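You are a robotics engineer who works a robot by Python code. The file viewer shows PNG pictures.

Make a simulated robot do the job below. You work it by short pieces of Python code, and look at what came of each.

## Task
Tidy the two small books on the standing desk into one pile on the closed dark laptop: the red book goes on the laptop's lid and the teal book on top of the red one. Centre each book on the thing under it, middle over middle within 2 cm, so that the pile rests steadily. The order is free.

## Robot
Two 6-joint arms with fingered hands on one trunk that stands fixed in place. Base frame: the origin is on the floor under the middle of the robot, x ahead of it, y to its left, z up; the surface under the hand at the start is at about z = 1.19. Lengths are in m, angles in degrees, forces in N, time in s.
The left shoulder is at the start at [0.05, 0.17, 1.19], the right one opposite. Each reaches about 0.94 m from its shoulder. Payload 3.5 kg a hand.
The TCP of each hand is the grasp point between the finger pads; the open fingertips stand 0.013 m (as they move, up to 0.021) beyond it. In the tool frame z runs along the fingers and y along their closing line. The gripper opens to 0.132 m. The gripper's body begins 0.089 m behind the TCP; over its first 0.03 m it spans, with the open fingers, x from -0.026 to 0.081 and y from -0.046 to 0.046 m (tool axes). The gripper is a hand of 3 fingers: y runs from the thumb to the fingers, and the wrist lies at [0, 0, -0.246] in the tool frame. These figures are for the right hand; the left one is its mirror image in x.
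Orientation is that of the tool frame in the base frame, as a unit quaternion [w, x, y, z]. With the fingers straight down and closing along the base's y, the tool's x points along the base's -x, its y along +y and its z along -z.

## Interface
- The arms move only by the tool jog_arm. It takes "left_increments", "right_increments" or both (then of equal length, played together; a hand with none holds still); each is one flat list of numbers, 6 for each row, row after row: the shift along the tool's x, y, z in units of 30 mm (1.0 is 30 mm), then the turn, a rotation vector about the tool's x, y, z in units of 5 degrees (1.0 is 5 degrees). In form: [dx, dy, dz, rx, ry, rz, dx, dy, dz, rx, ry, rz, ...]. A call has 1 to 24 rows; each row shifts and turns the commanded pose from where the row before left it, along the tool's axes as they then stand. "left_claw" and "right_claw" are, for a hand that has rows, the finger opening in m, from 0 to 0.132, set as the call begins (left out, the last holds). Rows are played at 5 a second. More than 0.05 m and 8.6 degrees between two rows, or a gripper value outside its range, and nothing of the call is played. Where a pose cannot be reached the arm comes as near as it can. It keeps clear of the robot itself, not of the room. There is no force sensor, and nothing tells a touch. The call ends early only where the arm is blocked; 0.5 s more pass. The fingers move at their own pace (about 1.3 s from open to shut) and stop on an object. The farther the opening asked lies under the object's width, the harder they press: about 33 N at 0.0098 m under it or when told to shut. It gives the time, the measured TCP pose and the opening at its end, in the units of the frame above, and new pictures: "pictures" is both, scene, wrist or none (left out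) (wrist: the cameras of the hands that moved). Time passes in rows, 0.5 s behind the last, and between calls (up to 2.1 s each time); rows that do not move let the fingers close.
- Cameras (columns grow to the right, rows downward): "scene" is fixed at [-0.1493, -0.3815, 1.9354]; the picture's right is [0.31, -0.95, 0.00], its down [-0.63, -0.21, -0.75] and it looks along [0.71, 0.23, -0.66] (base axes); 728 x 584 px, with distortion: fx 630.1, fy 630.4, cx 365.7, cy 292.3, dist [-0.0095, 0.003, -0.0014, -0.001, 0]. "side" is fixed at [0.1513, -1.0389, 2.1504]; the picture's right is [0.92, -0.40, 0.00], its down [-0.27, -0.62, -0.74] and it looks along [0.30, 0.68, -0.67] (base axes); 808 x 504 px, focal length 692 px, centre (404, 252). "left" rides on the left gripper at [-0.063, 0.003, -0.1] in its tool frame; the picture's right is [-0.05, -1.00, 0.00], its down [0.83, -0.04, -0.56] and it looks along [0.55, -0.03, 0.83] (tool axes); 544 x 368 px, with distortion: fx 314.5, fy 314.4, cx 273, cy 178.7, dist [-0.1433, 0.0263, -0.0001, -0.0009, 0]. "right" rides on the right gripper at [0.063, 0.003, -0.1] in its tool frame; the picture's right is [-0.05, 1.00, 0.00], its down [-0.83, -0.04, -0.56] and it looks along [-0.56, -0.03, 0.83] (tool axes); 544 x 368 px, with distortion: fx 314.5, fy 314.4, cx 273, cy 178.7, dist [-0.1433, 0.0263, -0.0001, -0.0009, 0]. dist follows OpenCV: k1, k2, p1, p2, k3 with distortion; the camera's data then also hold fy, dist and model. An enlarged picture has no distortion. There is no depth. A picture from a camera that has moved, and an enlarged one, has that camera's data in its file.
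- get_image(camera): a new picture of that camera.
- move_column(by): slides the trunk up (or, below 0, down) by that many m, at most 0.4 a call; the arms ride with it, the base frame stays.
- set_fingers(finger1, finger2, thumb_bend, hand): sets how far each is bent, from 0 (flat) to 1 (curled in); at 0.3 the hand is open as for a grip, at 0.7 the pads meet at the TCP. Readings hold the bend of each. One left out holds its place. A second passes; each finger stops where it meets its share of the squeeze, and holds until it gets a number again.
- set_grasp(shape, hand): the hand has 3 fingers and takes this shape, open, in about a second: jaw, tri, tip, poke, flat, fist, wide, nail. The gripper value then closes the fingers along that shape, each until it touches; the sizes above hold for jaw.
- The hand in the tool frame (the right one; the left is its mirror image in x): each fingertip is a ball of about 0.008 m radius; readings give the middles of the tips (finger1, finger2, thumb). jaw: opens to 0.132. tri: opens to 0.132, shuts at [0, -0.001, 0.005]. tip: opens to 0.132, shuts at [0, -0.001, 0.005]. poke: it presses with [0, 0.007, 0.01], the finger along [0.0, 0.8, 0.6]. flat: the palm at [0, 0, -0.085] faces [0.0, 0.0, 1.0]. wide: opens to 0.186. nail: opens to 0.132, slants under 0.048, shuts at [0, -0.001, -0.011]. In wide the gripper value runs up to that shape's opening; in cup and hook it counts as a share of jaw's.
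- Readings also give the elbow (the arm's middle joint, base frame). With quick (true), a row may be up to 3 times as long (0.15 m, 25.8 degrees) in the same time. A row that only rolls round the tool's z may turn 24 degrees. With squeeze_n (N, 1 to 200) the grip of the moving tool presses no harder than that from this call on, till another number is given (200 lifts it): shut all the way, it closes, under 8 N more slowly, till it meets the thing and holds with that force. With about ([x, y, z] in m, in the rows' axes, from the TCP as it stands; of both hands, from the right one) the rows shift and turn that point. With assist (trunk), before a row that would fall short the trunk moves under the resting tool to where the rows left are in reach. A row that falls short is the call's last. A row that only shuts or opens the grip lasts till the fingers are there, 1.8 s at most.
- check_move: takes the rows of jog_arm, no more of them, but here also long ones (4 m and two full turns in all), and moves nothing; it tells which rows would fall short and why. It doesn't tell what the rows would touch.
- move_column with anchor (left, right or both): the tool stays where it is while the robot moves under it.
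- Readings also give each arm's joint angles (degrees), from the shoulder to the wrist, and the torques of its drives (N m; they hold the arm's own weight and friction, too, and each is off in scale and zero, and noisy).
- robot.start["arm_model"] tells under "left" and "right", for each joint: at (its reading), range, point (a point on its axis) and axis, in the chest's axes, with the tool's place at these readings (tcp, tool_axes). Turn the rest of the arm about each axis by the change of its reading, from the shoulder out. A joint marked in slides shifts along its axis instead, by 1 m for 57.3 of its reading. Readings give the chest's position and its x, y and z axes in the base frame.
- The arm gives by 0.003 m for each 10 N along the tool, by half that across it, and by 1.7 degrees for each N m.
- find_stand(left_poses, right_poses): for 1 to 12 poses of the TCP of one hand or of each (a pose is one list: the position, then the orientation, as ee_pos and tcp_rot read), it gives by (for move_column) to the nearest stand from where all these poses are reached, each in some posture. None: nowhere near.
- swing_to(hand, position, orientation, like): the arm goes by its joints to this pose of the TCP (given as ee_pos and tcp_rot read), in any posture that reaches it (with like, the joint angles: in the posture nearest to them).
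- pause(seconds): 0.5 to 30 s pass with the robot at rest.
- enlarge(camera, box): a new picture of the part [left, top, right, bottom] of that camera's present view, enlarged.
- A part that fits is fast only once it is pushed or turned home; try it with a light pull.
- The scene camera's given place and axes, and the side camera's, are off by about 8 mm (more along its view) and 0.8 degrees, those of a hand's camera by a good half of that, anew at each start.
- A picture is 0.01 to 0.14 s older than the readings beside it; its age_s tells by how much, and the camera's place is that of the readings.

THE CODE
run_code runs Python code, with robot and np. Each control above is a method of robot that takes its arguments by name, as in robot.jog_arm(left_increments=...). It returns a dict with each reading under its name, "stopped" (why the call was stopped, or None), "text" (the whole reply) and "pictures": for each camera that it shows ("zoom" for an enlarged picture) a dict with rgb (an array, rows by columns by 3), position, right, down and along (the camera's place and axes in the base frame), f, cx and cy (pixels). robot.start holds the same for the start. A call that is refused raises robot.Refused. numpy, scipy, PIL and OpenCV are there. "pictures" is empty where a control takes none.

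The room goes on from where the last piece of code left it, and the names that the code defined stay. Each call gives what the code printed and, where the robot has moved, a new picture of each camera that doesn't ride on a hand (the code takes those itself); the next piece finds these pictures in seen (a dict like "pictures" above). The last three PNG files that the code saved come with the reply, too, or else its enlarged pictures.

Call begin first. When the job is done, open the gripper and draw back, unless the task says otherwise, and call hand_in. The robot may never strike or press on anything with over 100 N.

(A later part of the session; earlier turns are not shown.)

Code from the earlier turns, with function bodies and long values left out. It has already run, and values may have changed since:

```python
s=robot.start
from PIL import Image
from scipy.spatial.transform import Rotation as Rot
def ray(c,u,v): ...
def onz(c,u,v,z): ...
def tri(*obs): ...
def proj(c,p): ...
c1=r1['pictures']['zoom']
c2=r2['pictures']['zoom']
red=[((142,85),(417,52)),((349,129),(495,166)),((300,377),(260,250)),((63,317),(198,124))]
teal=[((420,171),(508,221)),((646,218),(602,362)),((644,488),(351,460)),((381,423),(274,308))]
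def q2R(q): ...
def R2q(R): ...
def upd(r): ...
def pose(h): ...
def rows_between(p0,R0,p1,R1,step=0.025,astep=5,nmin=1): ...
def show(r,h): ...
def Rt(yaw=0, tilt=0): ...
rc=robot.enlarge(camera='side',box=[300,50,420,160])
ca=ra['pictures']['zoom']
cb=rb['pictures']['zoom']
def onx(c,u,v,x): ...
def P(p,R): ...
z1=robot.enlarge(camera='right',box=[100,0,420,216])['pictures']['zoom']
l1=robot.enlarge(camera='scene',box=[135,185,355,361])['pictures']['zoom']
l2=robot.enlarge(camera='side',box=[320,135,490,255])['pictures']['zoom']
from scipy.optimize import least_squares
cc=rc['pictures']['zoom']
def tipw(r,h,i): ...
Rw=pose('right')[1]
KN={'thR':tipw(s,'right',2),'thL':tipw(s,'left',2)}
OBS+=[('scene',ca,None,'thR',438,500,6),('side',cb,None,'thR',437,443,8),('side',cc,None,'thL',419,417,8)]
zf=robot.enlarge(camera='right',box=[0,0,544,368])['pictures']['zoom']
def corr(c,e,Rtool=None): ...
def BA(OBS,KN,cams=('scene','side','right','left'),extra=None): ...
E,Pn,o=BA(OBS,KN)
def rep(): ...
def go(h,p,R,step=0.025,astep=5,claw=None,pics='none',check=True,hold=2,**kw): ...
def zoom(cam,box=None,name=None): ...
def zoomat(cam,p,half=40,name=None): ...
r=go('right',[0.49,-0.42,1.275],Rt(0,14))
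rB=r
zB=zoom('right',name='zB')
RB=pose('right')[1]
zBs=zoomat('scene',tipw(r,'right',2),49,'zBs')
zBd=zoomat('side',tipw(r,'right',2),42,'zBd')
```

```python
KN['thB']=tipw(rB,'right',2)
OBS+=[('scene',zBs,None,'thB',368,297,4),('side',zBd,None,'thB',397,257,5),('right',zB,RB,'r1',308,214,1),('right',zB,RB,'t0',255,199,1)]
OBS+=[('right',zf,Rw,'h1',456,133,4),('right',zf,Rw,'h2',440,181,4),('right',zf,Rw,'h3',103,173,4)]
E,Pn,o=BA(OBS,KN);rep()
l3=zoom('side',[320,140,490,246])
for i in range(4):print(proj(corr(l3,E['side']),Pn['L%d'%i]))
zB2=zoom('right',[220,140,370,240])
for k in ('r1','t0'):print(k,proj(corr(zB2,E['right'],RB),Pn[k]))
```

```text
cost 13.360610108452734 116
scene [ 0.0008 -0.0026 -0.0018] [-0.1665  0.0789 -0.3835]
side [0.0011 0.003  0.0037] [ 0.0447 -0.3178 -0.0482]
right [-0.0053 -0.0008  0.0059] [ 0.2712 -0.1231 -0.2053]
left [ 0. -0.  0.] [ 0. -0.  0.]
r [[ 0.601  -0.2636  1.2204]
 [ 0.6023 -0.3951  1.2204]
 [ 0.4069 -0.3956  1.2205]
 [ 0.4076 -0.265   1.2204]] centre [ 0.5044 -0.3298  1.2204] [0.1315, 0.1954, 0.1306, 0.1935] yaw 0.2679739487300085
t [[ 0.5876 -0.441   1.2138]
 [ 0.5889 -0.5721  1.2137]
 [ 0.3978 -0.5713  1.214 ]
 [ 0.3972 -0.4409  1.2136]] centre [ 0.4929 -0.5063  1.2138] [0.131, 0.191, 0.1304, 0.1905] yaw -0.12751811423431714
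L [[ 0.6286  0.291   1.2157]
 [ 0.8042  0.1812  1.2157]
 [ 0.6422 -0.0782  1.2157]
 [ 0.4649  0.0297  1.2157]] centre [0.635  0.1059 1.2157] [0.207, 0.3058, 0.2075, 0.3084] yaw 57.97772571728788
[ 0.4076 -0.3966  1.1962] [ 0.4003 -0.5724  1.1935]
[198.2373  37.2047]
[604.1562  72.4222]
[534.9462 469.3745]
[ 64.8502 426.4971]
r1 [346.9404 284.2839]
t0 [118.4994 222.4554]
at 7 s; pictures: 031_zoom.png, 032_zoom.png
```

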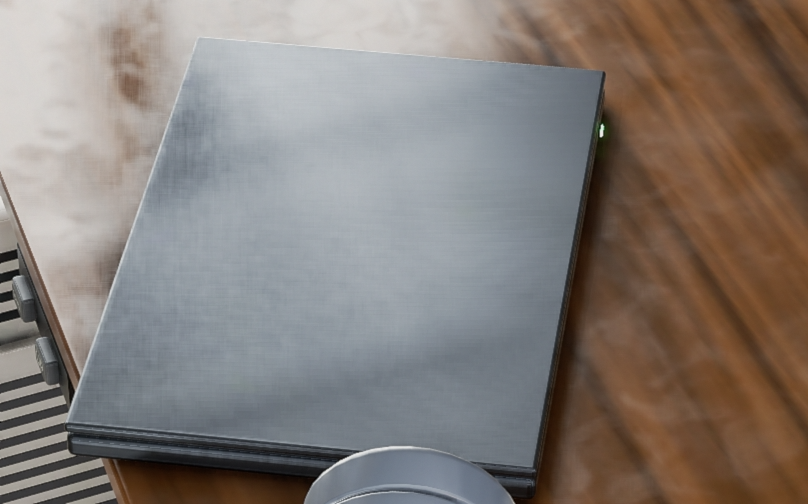

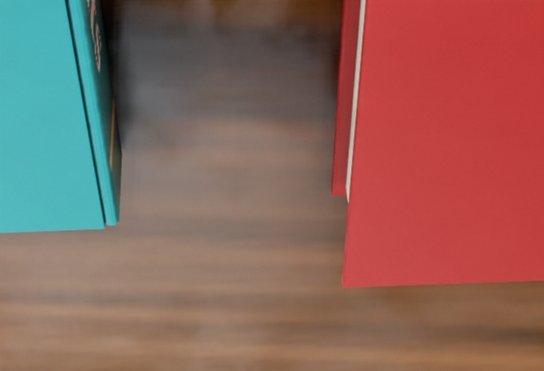

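```python
r=upd(robot.set_grasp(shape='wide',hand='right'));show(r,'right');print(r['right_fingertips'],r['right_bend'])
r=go('right',[0.5035,-0.330,1.255],Rt(0,12),claw=0.158)
print(r['right_fingertips'],r['right_bend'],r['right_joint torques'])
zC=zoom('right',name='zC');RC=pose('right')[1]
for k in ('r0','r1','t0'):print(k,proj(corr(zC,E['right'],RC),Pn[k]))
_=zoomat('side',[0.504,-0.33,1.23],60,'a');_=zoomat('scene',[0.504,-0.37,1.22],70,'b')
```

```text
t 7.9 stopped None pos [0.4891, -0.421, 1.2744] rot [0.122, 0.0, 0.993, 0.0] w 0.1854 J [33.5, 122.2, 0.0, 6.7, 8.2, -110.2, -119.9] chest [0.0004, -0.0002, 1.2289]
[[0.0116, 0.1023, -0.0119], [-0.0112, 0.102, -0.0116], [0.0004, -0.1016, -0.0144]] [0.02, 0.02, 0.0]
t 9.3 stopped None pos [0.5035, -0.3285, 1.2561] rot [0.103, 0.001, 0.995, 0.001] w 0.156 J [21.5, 121.9, 0.0, 5.1, 4.6, -110.7, -109.3] chest [0.0004, -0.0001, 1.2289]
[[0.0121, 0.0865, -0.0018], [-0.0118, 0.0863, -0.0017], [0.0005, -0.0877, -0.0033]] [0.19, 0.19, 0.11] [0.34, 10.5, 0.29, 12.39, 0.02, 0.32, 0.03]
r0 [366.2321 224.8035]
r1 [196.6264 231.4853]
t0 [134.4252 215.5105]
at 9 s; pictures: scene, side, zC.png, a.png, b.png
```

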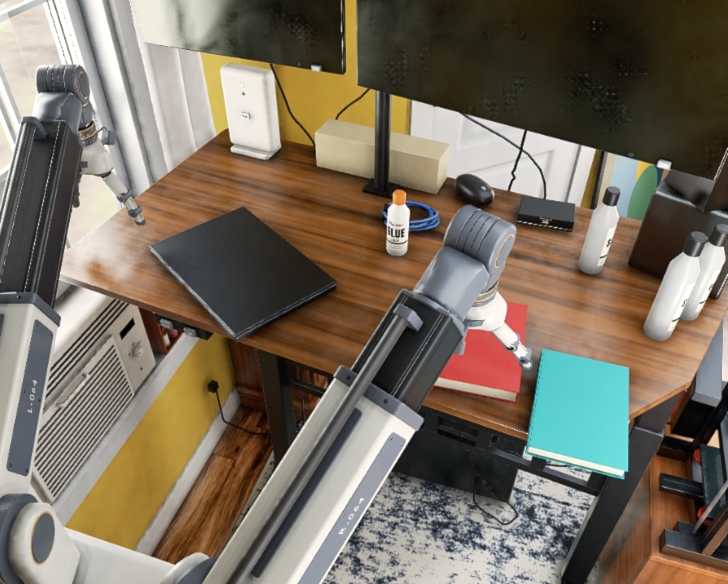

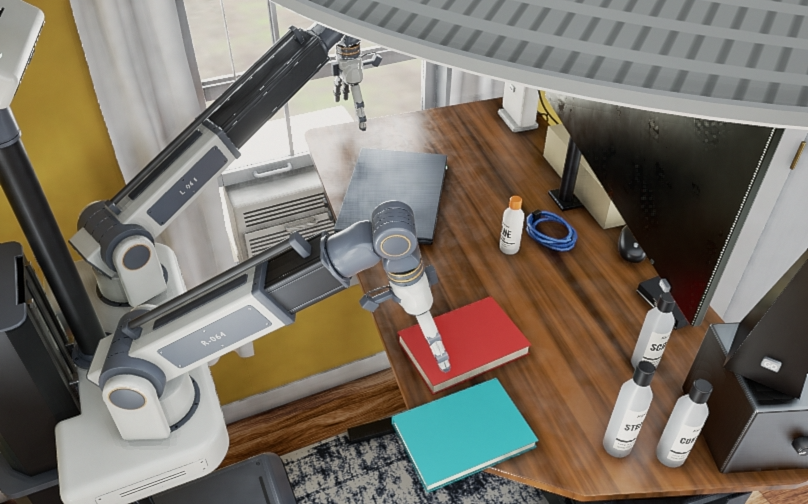

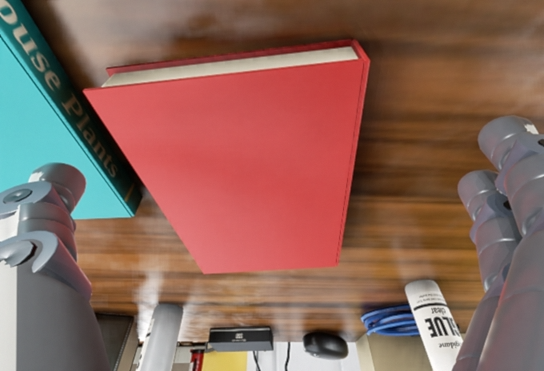

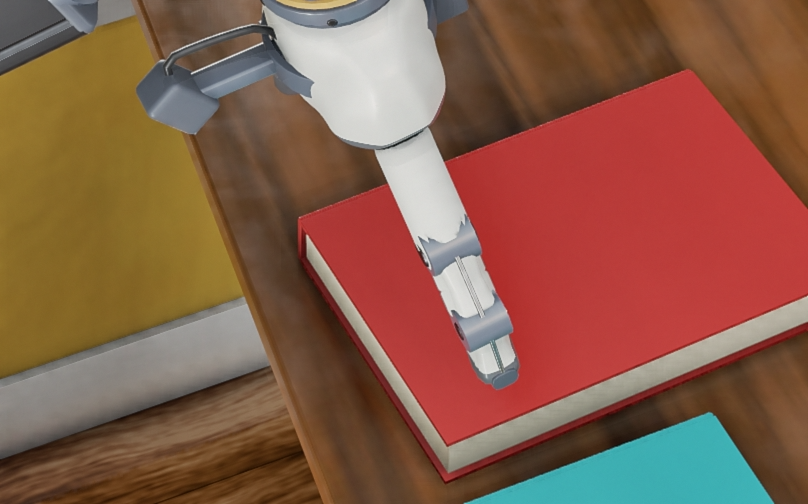

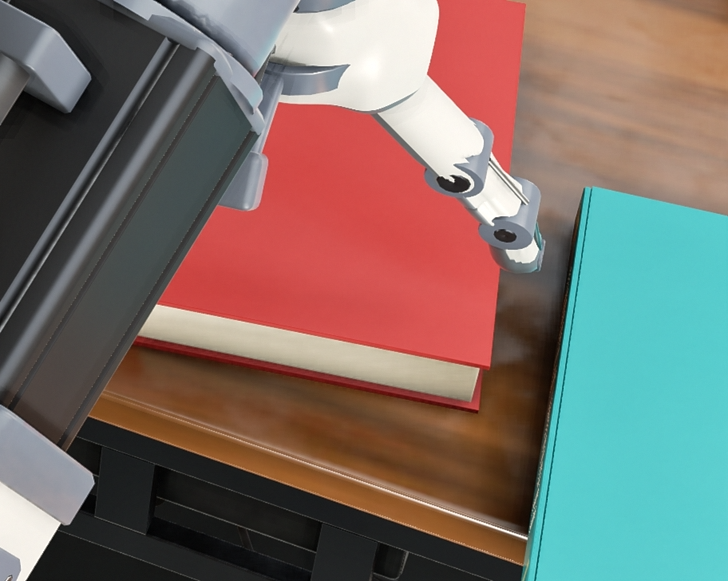

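```python
cC=corr(zC,E['right'],RC)
Q=np.array([onz(cC,*uv,1.2204) for uv in [(338,265),(203,274),(83,90),(370,60)]])
print(Q,Q.mean(0),[np.linalg.norm(Q[i]-Q[(i+1)%4]) for i in range(4)],np.degrees(np.arctan2(*(Q[0]+Q[1]-Q[2]-Q[3])[[1,0]])))
r=upd(robot.pause(seconds=1.0))
sd=zoom('side',[380,280,560,400],'a')
a=robot.get_image(camera='scene')['pictures']['scene']['rgb'].astype(int);b=s['pictures']['scene']['rgb'].astype(int)
Image.fromarray(np.clip(np.abs(a-b)*3,0,255).astype('uint8')).save('diff.png')
zC2=zoom('right',name='zC2')
```

```text
[[ 0.6661 -0.2769  1.2204]
 [ 0.6769 -0.4081  1.2204]
 [ 0.4829 -0.4178  1.2204]
 [ 0.4763 -0.2871  1.2204]] [ 0.5756 -0.3475  1.2204] [np.float64(0.13163887754038417), np.float64(0.19421518777237676), np.float64(0.13088652350073565), np.float64(0.18999043769255924)] 2.979998644502766
at 10 s; pictures: scene, side, a.png, diff.png, zC2.png
```

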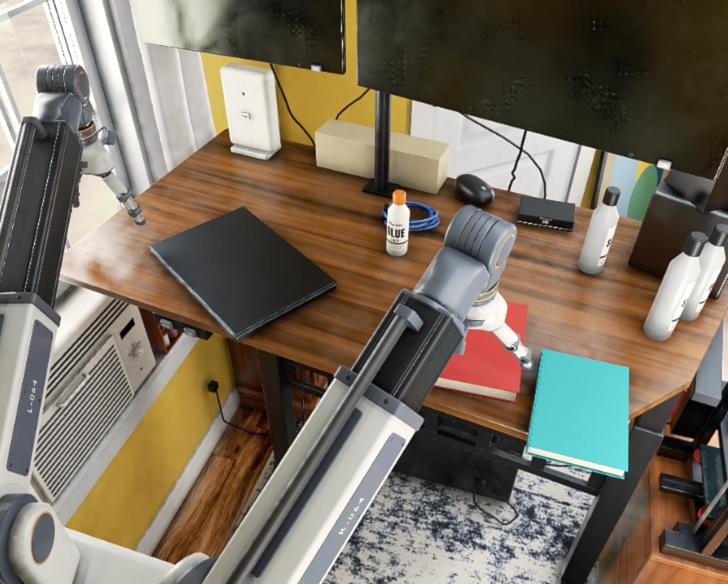

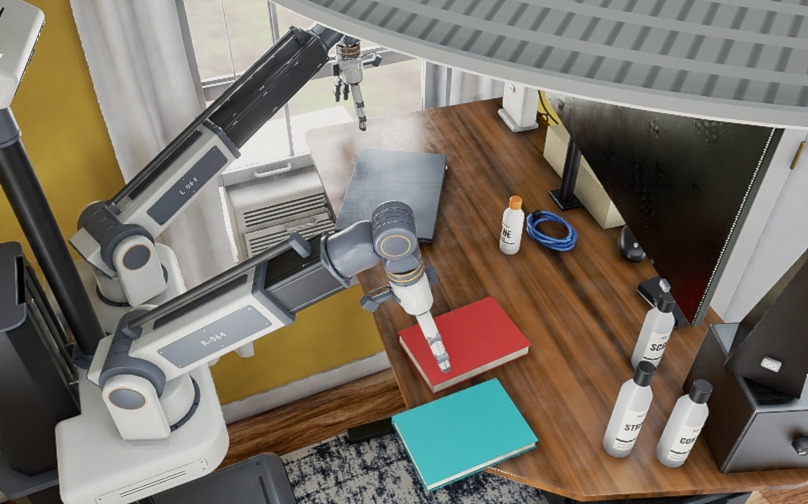

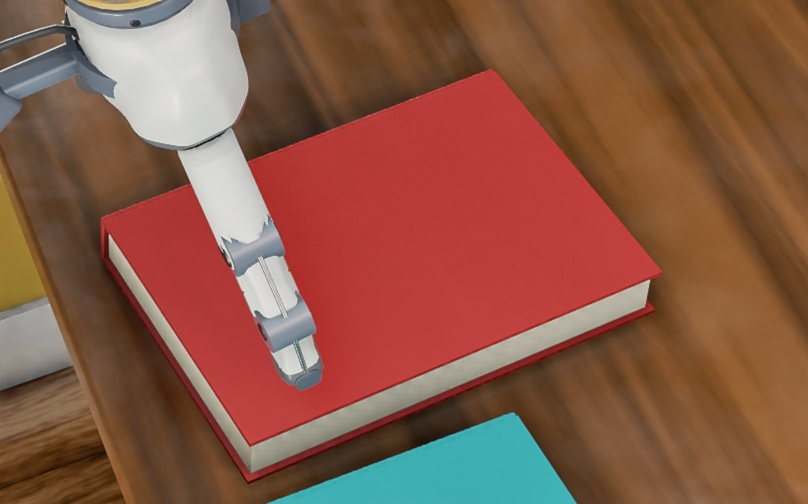

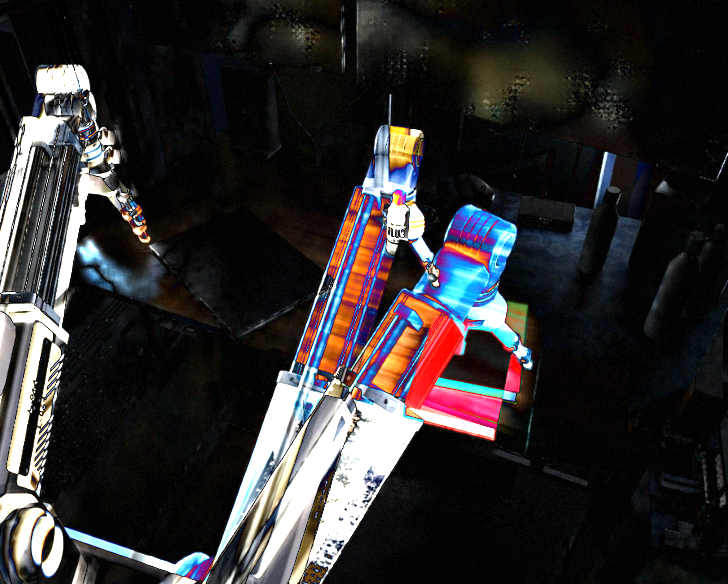

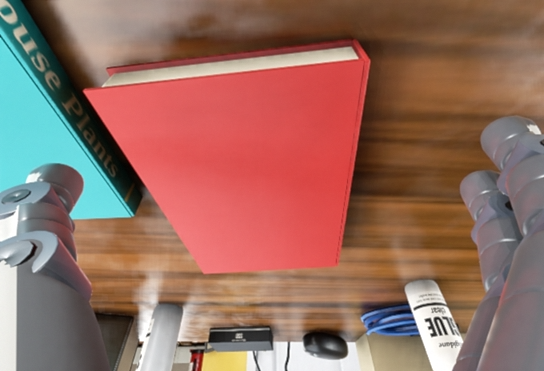

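```python
OBS+=[('right',zC,RC,'n0',338,265,1),('right',zC,RC,'n1',203,274,1),('right',zC,RC,'n2',83,90,1),('right',zC,RC,'n3',370,60,1.5),('right',zC,RC,'t0',133,216,1)]
OBS+=[('side',sd,None,'n0',492,69,2),('side',sd,None,'n1',662,273,2),('side',sd,None,'n2',250,446,2),('side',sd,None,'n3',101,217,2),('side',sd,None,'t0',514,412,2)]
OBS+=[('side',l3,None,'L0',198,38,2),('side',l3,None,'L1',605,71,2),('side',l3,None,'L2',535,469,2),('side',l3,None,'L3',66,425,2)]
def extra(Pn): return [(Pn['n%d'%i][2]-Pn['r%d'%i][2])/0.0005 for i in range(4)]
E,Pn,o=BA(OBS,KN,extra=extra);rep()
Q=np.array([Pn['n%d'%i] for i in range(4)])
print(Q,Q.mean(0),[np.linalg.norm(Q[i]-Q[(i+1)%4]) for i in range(4)],np.degrees(np.arctan2(*(Q[0]+Q[1]-Q[2]-Q[3])[[1,0]])))
print(r['right_width'],r['right_fingertips'])
```

```text
cost 17.25211450629256 148
scene [ 0.0022 -0.002  -0.0015] [-0.1954  0.1412 -0.4154]
side [0.0029 0.004  0.0011] [ 0.0805 -0.2562 -0.0842]
right [-0.0047 -0.0007  0.0057] [ 0.2482 -0.2125 -0.189 ]
left [0. 0. 0.] [ 0. -0.  0.]
r [[ 0.6014 -0.2635  1.22  ]
 [ 0.6024 -0.3952  1.2203]
 [ 0.4075 -0.3956  1.2202]
 [ 0.4082 -0.2652  1.2202]] centre [ 0.5049 -0.3299  1.2202] [0.1316, 0.1949, 0.1304, 0.1932] yaw 0.310520141248135
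t [[ 0.5876 -0.4414  1.214 ]
 [ 0.5887 -0.5721  1.2139]
 [ 0.3981 -0.5713  1.2142]
 [ 0.3975 -0.441   1.2138]] centre [ 0.493  -0.5065  1.214 ] [0.1307, 0.1906, 0.1303, 0.19] yaw -0.18370735245192174
L [[ 0.6295  0.2905  1.2147]
 [ 0.8052  0.1809  1.2147]
 [ 0.6429 -0.0784  1.2147]
 [ 0.4665  0.0301  1.2147]] centre [0.636  0.1058 1.2147] [0.207, 0.3058, 0.2071, 0.3072] yaw 57.9638812107118
[ 0.4082 -0.3966  1.196 ] [ 0.4006 -0.5723  1.1937]
[[ 0.6692 -0.2759  1.2199]
 [ 0.6766 -0.4077  1.2205]
 [ 0.4825 -0.4179  1.2201]
 [ 0.4758 -0.2866  1.2203]] [ 0.576  -0.347   1.2202] [np.float64(0.13204464147231232), np.float64(0.19440286779409713), np.float64(0.13145739679535742), np.float64(0.19369987825280366)] 3.096974651973499
0.1558 [[0.0121, 0.087, -0.0027], [-0.0119, 0.0868, -0.0028], [0.0005, -0.0877, -0.0033]]
at 10 s; pictures: none, as the robot has not moved
```

```python
r=go('right',[0.575,-0.3475,1.245],Rt(3.1,12),claw=0.143,step=0.02)
print(r['right_fingertips'],r['right_bend'],r['right_joint torques'])
for i in range(3):print(tipw(r,'right',i))
zD=zoom('right',name='zD');RD=pose('right')[1]
for k in ('n0','n1','t0'):print(k,proj(corr(zD,E['right'],RD),Pn[k]))
_=zoomat('side',[0.576,-0.36,1.23],60,'a');_=zoomat('scene',[0.576,-0.41,1.22],50,'b')
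```

```text
t 12.5 stopped None pos [0.5757, -0.3483, 1.245] rot [0.104, -0.026, 0.994, 0.003] w 0.1379 J [20.9, 117.0, 0.0, 8.5, 5.0, -106.0, -112.1] chest [0.0005, 0.0, 1.2289]
[[0.0127, 0.0794, 0.0016], [-0.0128, 0.0794, 0.0016], [0.0001, -0.0795, 0.0018]] [0.25, 0.25, 0.3] [-0.37, 12.92, 0.17, 10.62, -0.13, 0.3, 0.1]
[ 0.5595 -0.2696  1.2408]
[ 0.5844 -0.2683  1.2461]
[ 0.5801 -0.4277  1.2432]
n0 [368.9866 235.5463]
n1 [194.0121 241.8537]
t0 [ 99.1164 143.7605]
at 13 s; pictures: scene, side, zD.png, a.png, b.png
```

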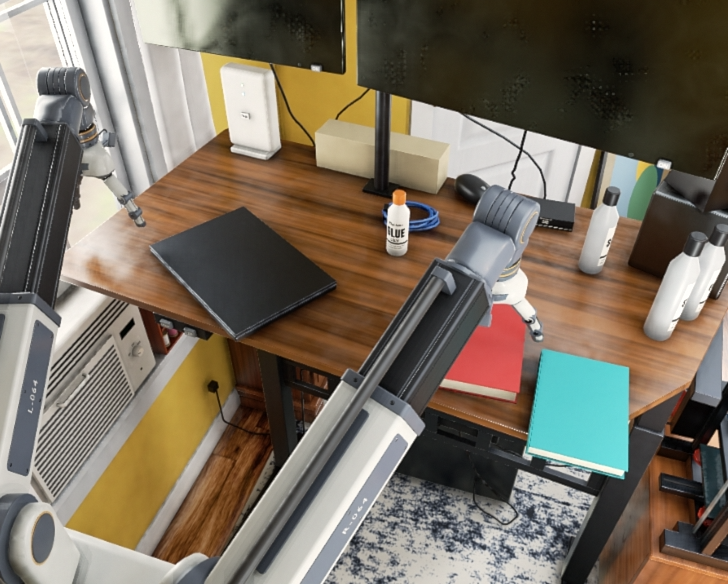

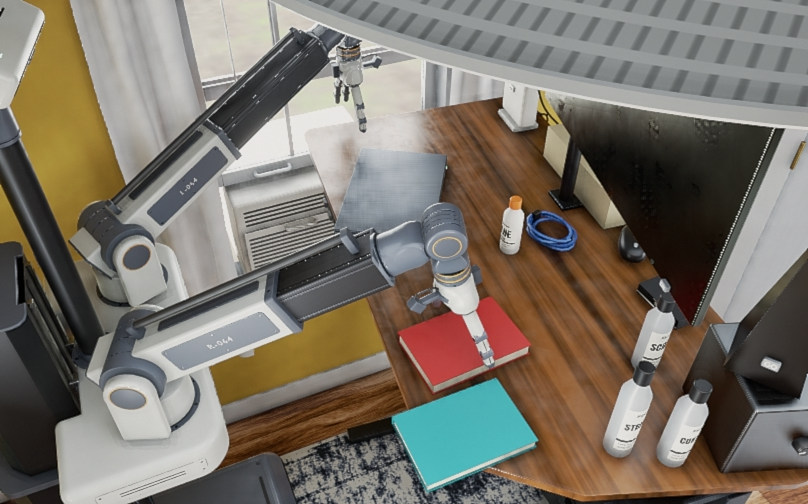

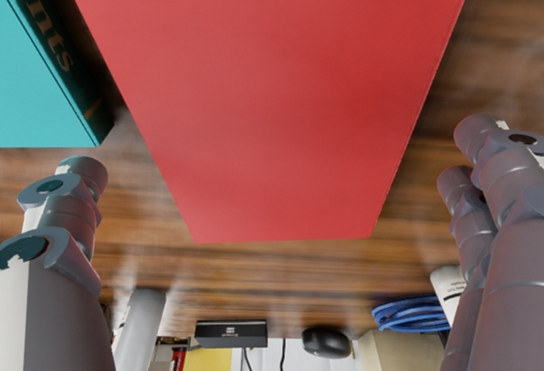

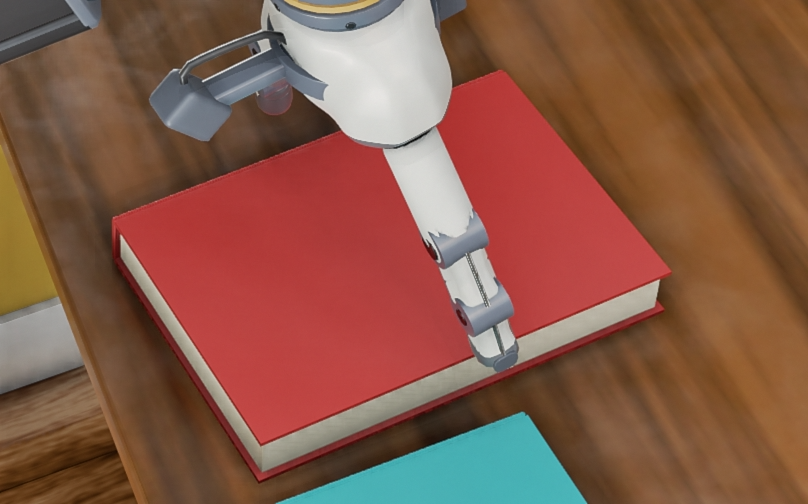

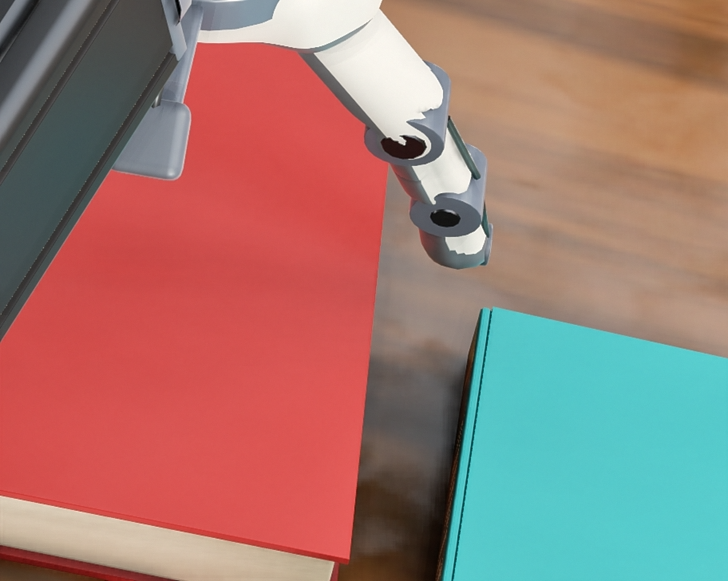

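```python
r=go('right',[0.575,-0.3473,1.2125],Rt(3.1,12),claw=0.147,step=0.005)
print(r['right_fingertips'],r['right_bend'],r['right_joint torques'])
for i in range(3):print(tipw(r,'right',i))
zD=zoom('right',name='zD');RD=pose('right')[1]
for k in ('n0','n1','t0'):print(k,proj(corr(zD,E['right'],RD),Pn[k]))
_=zoomat('side',[0.576,-0.38,1.22],45,'a');_=zoomat('scene',[0.576,-0.41,1.22],50,'b')
```

```text
t 14.4 stopped None pos [0.5737, -0.3486, 1.2128] rot [0.104, -0.026, 0.994, 0.003] w 0.144 J [21.0, 114.1, 0.0, 7.7, 5.0, -103.1, -112.4] chest [0.0005, 0.0, 1.2289]
[[0.0128, 0.0816, 0.0014], [-0.0118, 0.081, 0.0009], [-0.0003, -0.0818, 0.0]] [0.24, 0.24, 0.22] [-0.06, 12.6, 0.19, 9.25, -0.08, 0.36, 0.06]
[ 0.5572 -0.2677  1.2088]
[ 0.5812 -0.2671  1.2144]
[ 0.5783 -0.4303  1.2128]
n0 [380.445  277.9894]
n1 [184.5121 284.0141]
t0 [ 68.1222 189.5045]
at 14 s; pictures: scene, side, zD.png, a.png, b.png
```

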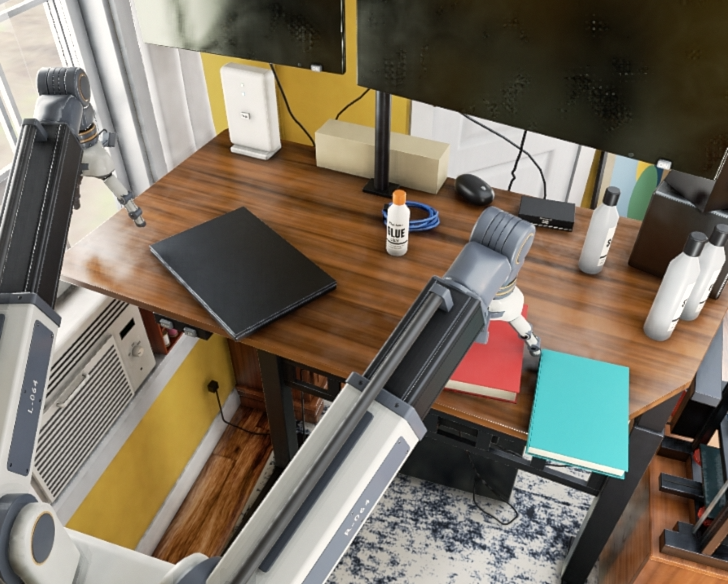

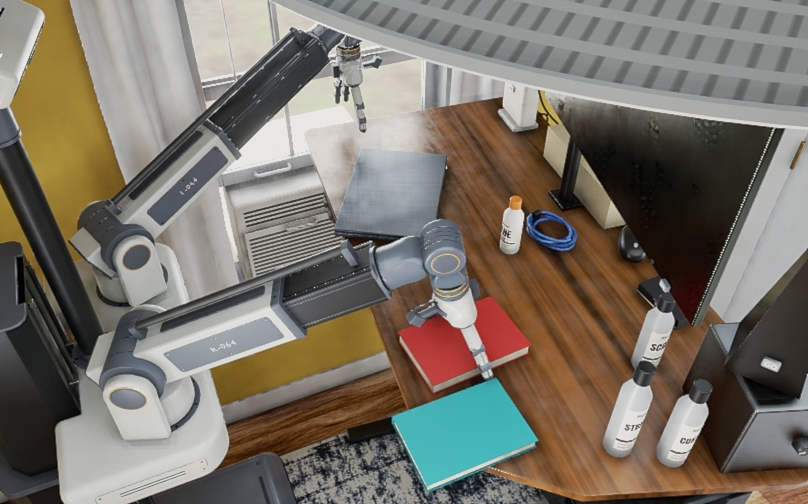

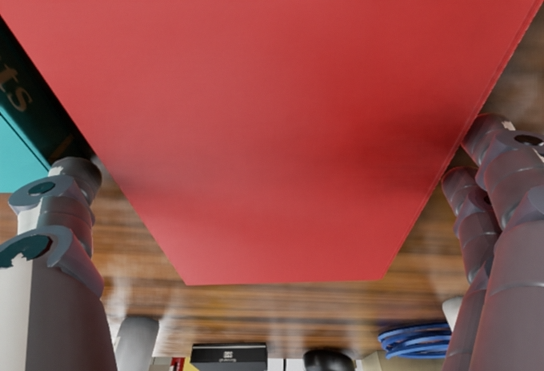

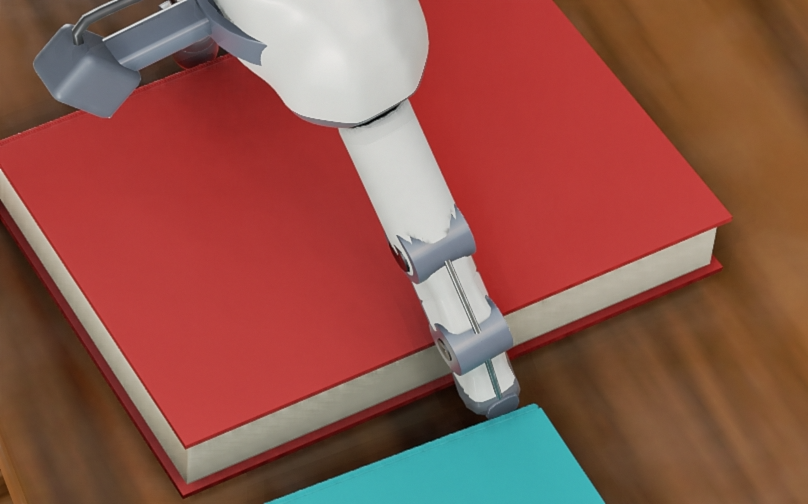

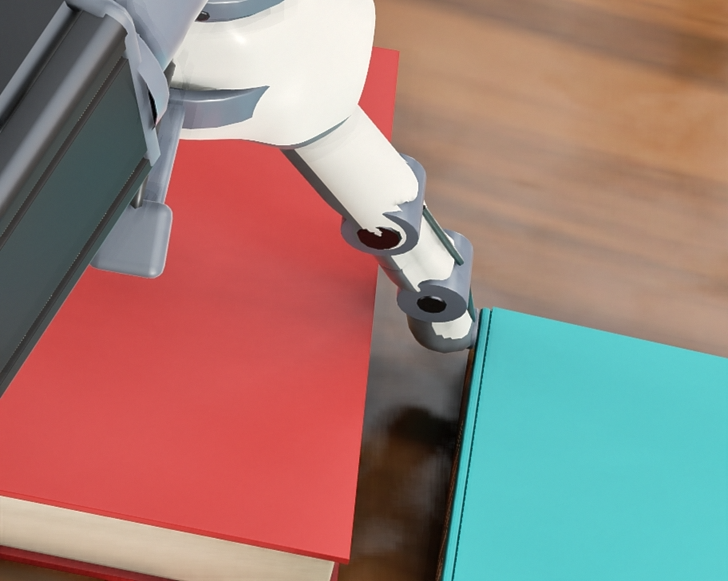

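```python
r=go('right',[0.5755,-0.3468,1.2100],Rt(3.1,12),step=0.002)
print(r['right_joint torques'])
r=upd(robot.jog_arm(right_increments=[0.0]*6*6,right_claw=0.10,squeeze_n=30));show(r,'right');print(r['text'])
for i in range(3):print(tipw(r,'right',i))
zD=zoom('right',name='zD');RD=pose('right')[1]
for k in ('n0','n1','t0'):print(k,proj(corr(zD,E['right'],RD),Pn[k]))
_=zoomat('side',[0.576,-0.38,1.22],45,'a');_=zoomat('scene',[0.576,-0.41,1.22],50,'b')
```

```text
t 15.3 stopped None pos [0.5769, -0.346, 1.2109] rot [0.104, -0.026, 0.994, 0.003] w 0.144 J [20.6, 113.8, 0.0, 7.7, 4.9, -102.8, -112.1] chest [0.0005, 0.0, 1.2289]
[-0.24, 12.56, 0.46, 8.91, -0.05, 0.35, 0.06]
t 17.3 stopped None pos [0.5769, -0.3464, 1.2117] rot [0.104, -0.026, 0.994, -0.002] w 0.1241 J [20.4, 113.9, 0.0, 7.6, 4.4, -102.6, -112.0] chest [0.0008, 0.0001, 1.2289]
time_s: 17.3
left_ee_pos: [0.645, 0.3873, 1.2559]
left_tcp_rot: [-0.001, 0.0, 1.0, 0.001]
left_width: 0.132
left_shape: jaw
left_bend: [0.3, 0.3, 0.3]
left_fingertips: [[-0.0117, 0.0739, 0.0047], [0.0124, 0.074, 0.0046], [0.0007, -0.0747, 0.0046]]
left_joint angles: [20.0, 113.5, 0.0, 15.4, -0.1, -113.4, 69.9]
left_joint torques: [-0.45, 15.75, 0.51, 9.76, 0.05, 0.01, -0.11]
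left_elbow: [0.5577, 0.3528, 1.4592]
right_ee_pos: [0.5769, -0.3464, 1.2117]
right_tcp_rot: [0.104, -0.026, 0.994, -0.002]
right_width: 0.1241
right_shape: wide
right_bend: [0.33, 0.33, 0.31]
right_fingertips: [[0.0121, 0.0703, 0.0053], [-0.0117, 0.0701, 0.005], [-0.0002, -0.0747, 0.0043]]
right_joint angles: [20.4, 113.9, 0.0, 7.6, 4.4, -102.6, -112.0]
right_joint torques: [0.54, 11.29, 0.44, 7.03, -0.07, -0.43, 0.09]
right_elbow: [0.4392, -0.3116, 1.4066]
right joints allow a turn about the tool's z of: [280.0, -60.0]
trunk travel left (down, up): [-0.71, 0.0]
chest position: [0.0008, 0.0001, 1.2289]
chest axes: [[1.0, 0.0, -0.0012], [0.0, 1.0, -0.0002], [0.0012, 0.0002, 1.0]]
[ 0.5626 -0.2768  1.2034]
[ 0.5858 -0.2758  1.2086]
[ 0.5818 -0.421   1.2082]
n0 [380.0242 278.461 ]
n1 [179.7172 282.9371]
t0 [ 57.4552 185.0576]
at 17 s; pictures: scene, side, zD.png, a.png, b.png
```

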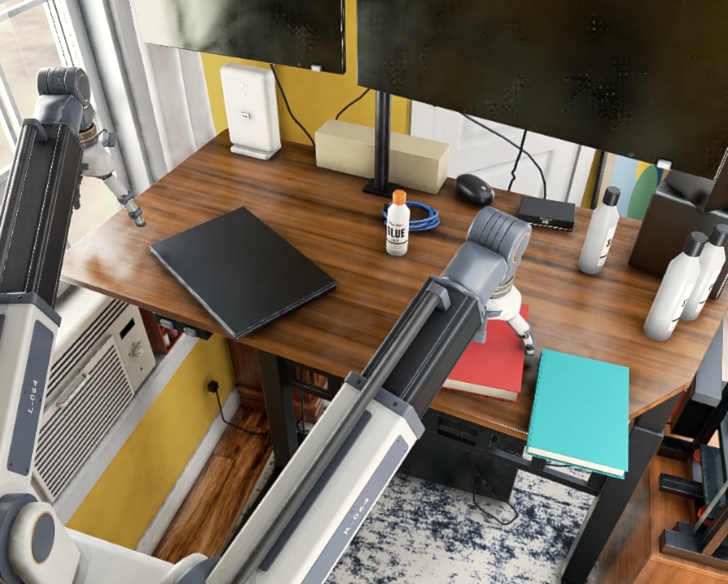

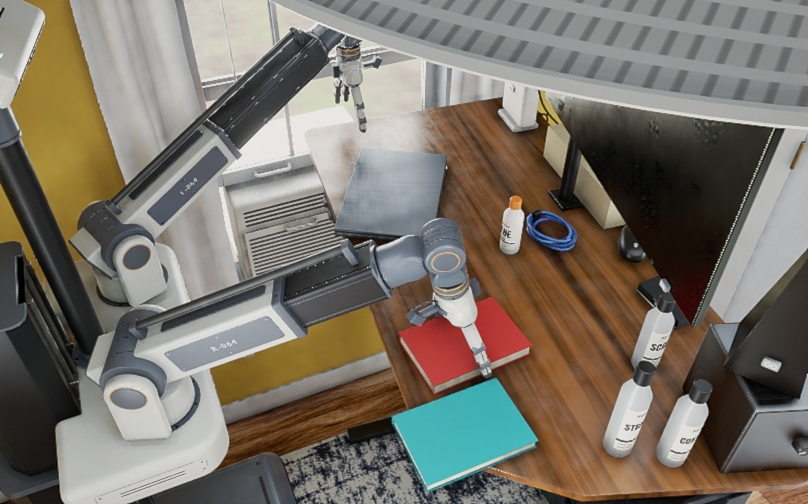

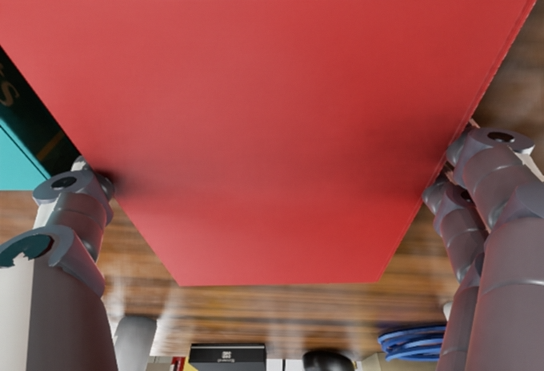

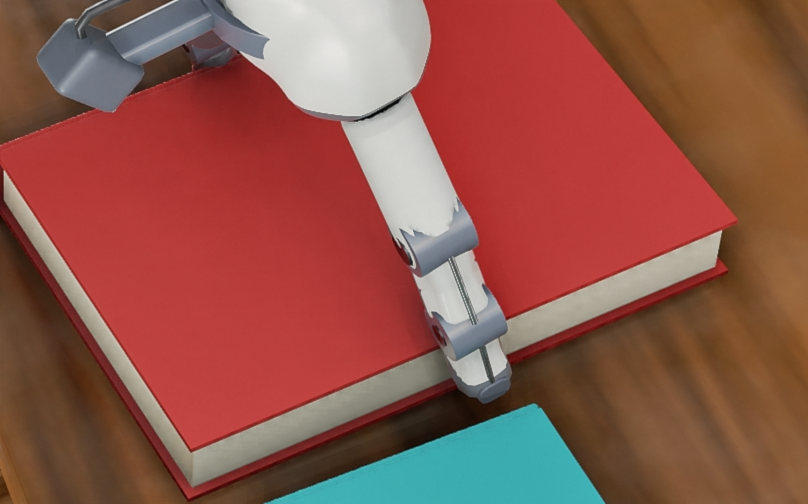

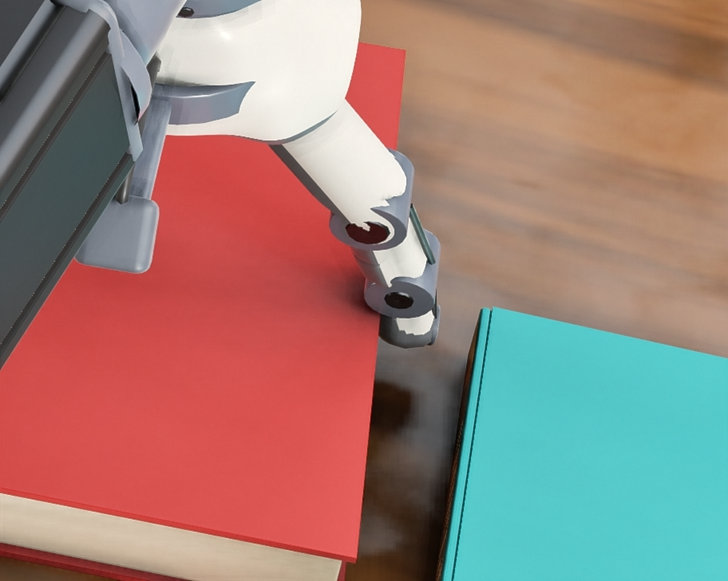

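```python
pG,RG=pose('right');zG=zD
r=go('right',pG+[0,0,0.015],RG,step=0.003,hold=3)
print(r['right_fingertips'],r['right_bend'],r['right_joint torques'])
zD=zoom('right',name='zD');RD=pose('right')[1]
_=zoomat('side',[0.576,-0.35,1.23],60,'a');_=zoomat('scene',[0.55,-0.38,1.22],60,'b')
```

```text
t 19.0 stopped None pos [0.5761, -0.3461, 1.2243] rot [0.106, -0.026, 0.994, 0.001] w 0.1242 J [20.7, 115.2, 0.0, 7.9, 4.9, -103.8, -112.1] chest [0.0009, -0.0002, 1.2288]
[[0.0121, 0.0703, 0.0053], [-0.0117, 0.0701, 0.005], [-0.0002, -0.0747, 0.0043]] [0.33, 0.33, 0.31] [-0.11, 14.91, 0.16, 11.67, 0.02, 0.65, 0.06]
at 19 s; pictures: scene, side, zD.png, a.png, b.png
```

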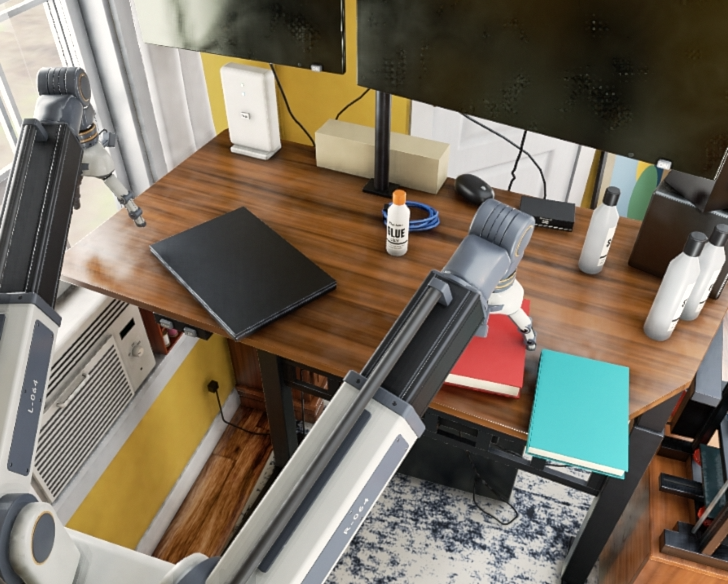

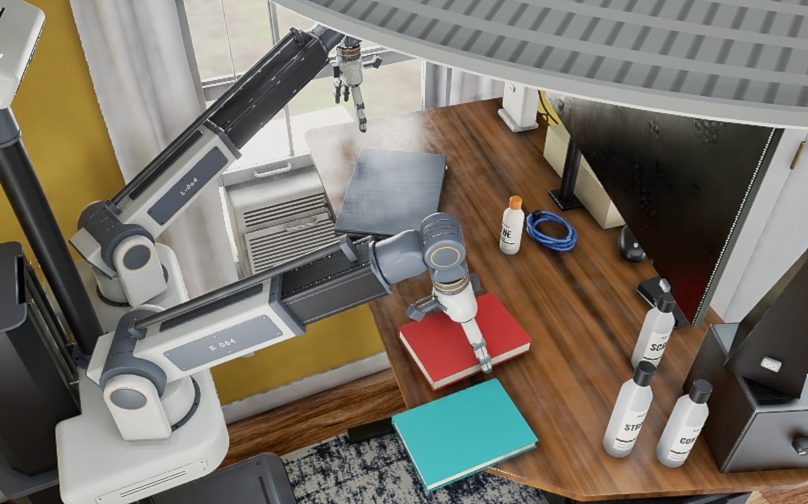

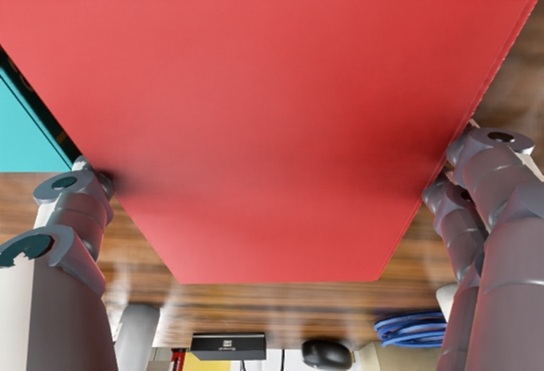

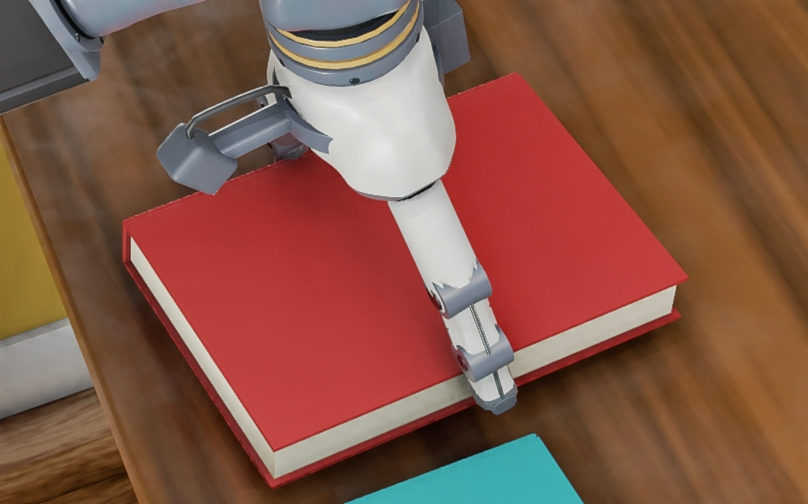

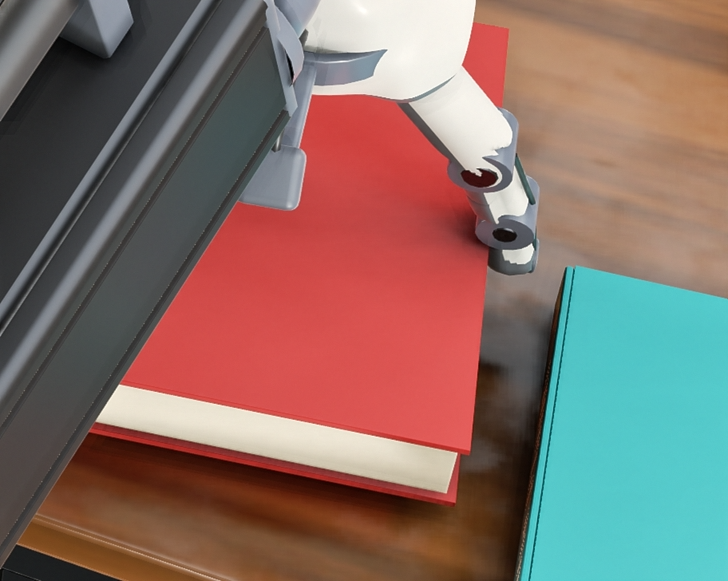

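```python
r=go('right',[0.576,-0.346,1.265],Rt(3.1,12),step=0.006,hold=2)
r=go('right',[0.585,-0.12,1.266],Rt(30,12),step=0.012,astep=2,hold=2)
print(r['right_fingertips'],r['right_joint torques'])
zE=zoom('right',name='zE')
```

```text
t 21.0 stopped None pos [0.5755, -0.3448, 1.2652] rot [0.106, -0.026, 0.994, 0.001] w 0.1242 J [20.7, 118.9, 0.0, 9.0, 5.0, -107.5, -111.7] chest [0.0009, -0.0002, 1.2288]
t 25.3 stopped None pos [0.5836, -0.1205, 1.2663] rot [0.097, -0.259, 0.96, 0.032] w 0.1242 J [-2.6, 119.7, 0.0, 8.3, 6.3, -109.4, -115.1] chest [0.0009, 0.0002, 1.2288]
[[0.0121, 0.0703, 0.0053], [-0.0117, 0.0701, 0.005], [-0.0002, -0.0747, 0.0043]] [0.61, 15.15, 0.27, 13.34, 0.17, 0.61, 0.05]
at 25 s; pictures: scene, side, zE.png
```

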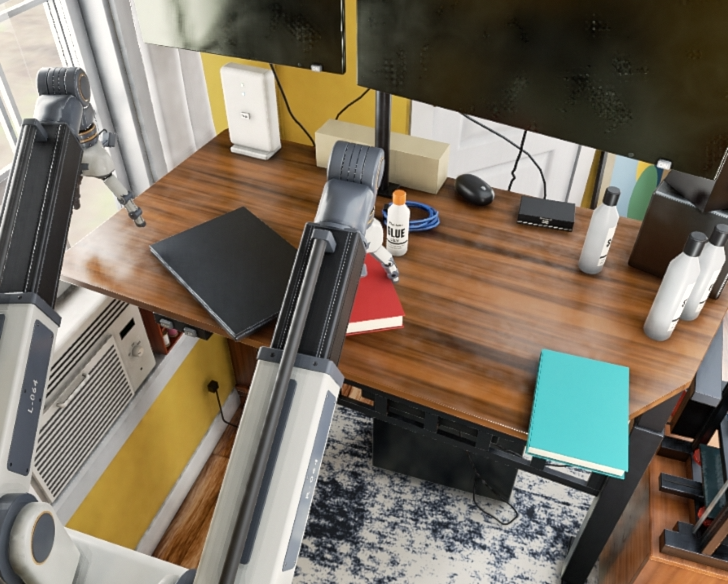

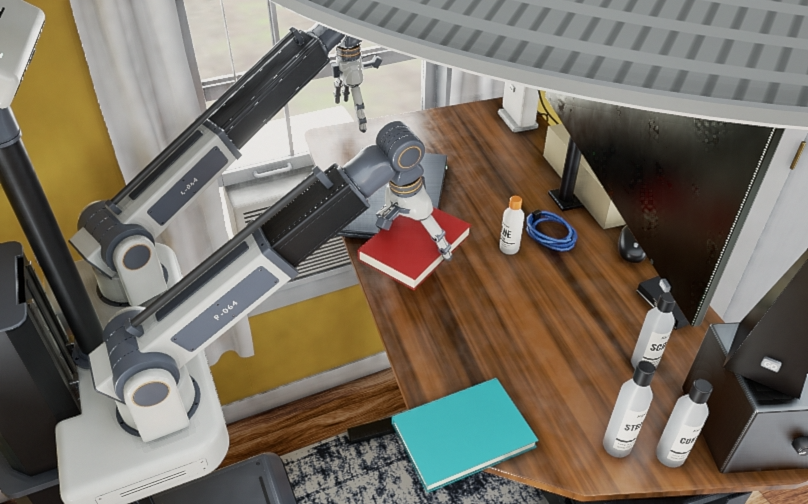

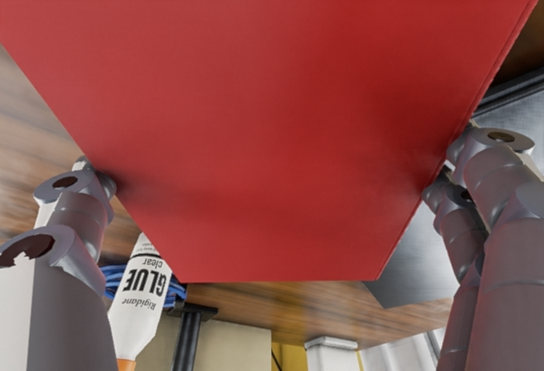

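```python
r=go('right',[0.634,0.107,1.262],Rt(58,12.5),step=0.012,astep=2,hold=2)
print(r['right_fingertips'],r['right_joint torques'])
zE=zoom('right',name='zE');RE=pose('right')[1]
for k in ('L0','L1'):print(k,proj(corr(zE,E['right'],RE),Pn[k]))
sE=zoom('side',[320,125,490,246],'a');cE=zoom('scene',[135,185,355,361],'b')
```

```text
t 30.2 stopped None pos [0.6361, 0.1075, 1.2624] rot [0.095, -0.484, 0.868, 0.049] w 0.1242 J [-22.8, 114.6, 0.0, 13.8, 7.0, -104.1, -123.1] chest [0.001, 0.0007, 1.2288]
[[0.0121, 0.0703, 0.0053], [-0.0117, 0.0701, 0.005], [-0.0002, -0.0747, 0.0043]] [-0.1, 18.02, 0.29, 11.37, 0.17, 0.48, 0.03]
L0 [386.7481 245.1384]
L1 [172.3997 249.9486]
at 30 s; pictures: scene, side, zE.png, a.png, b.png
```

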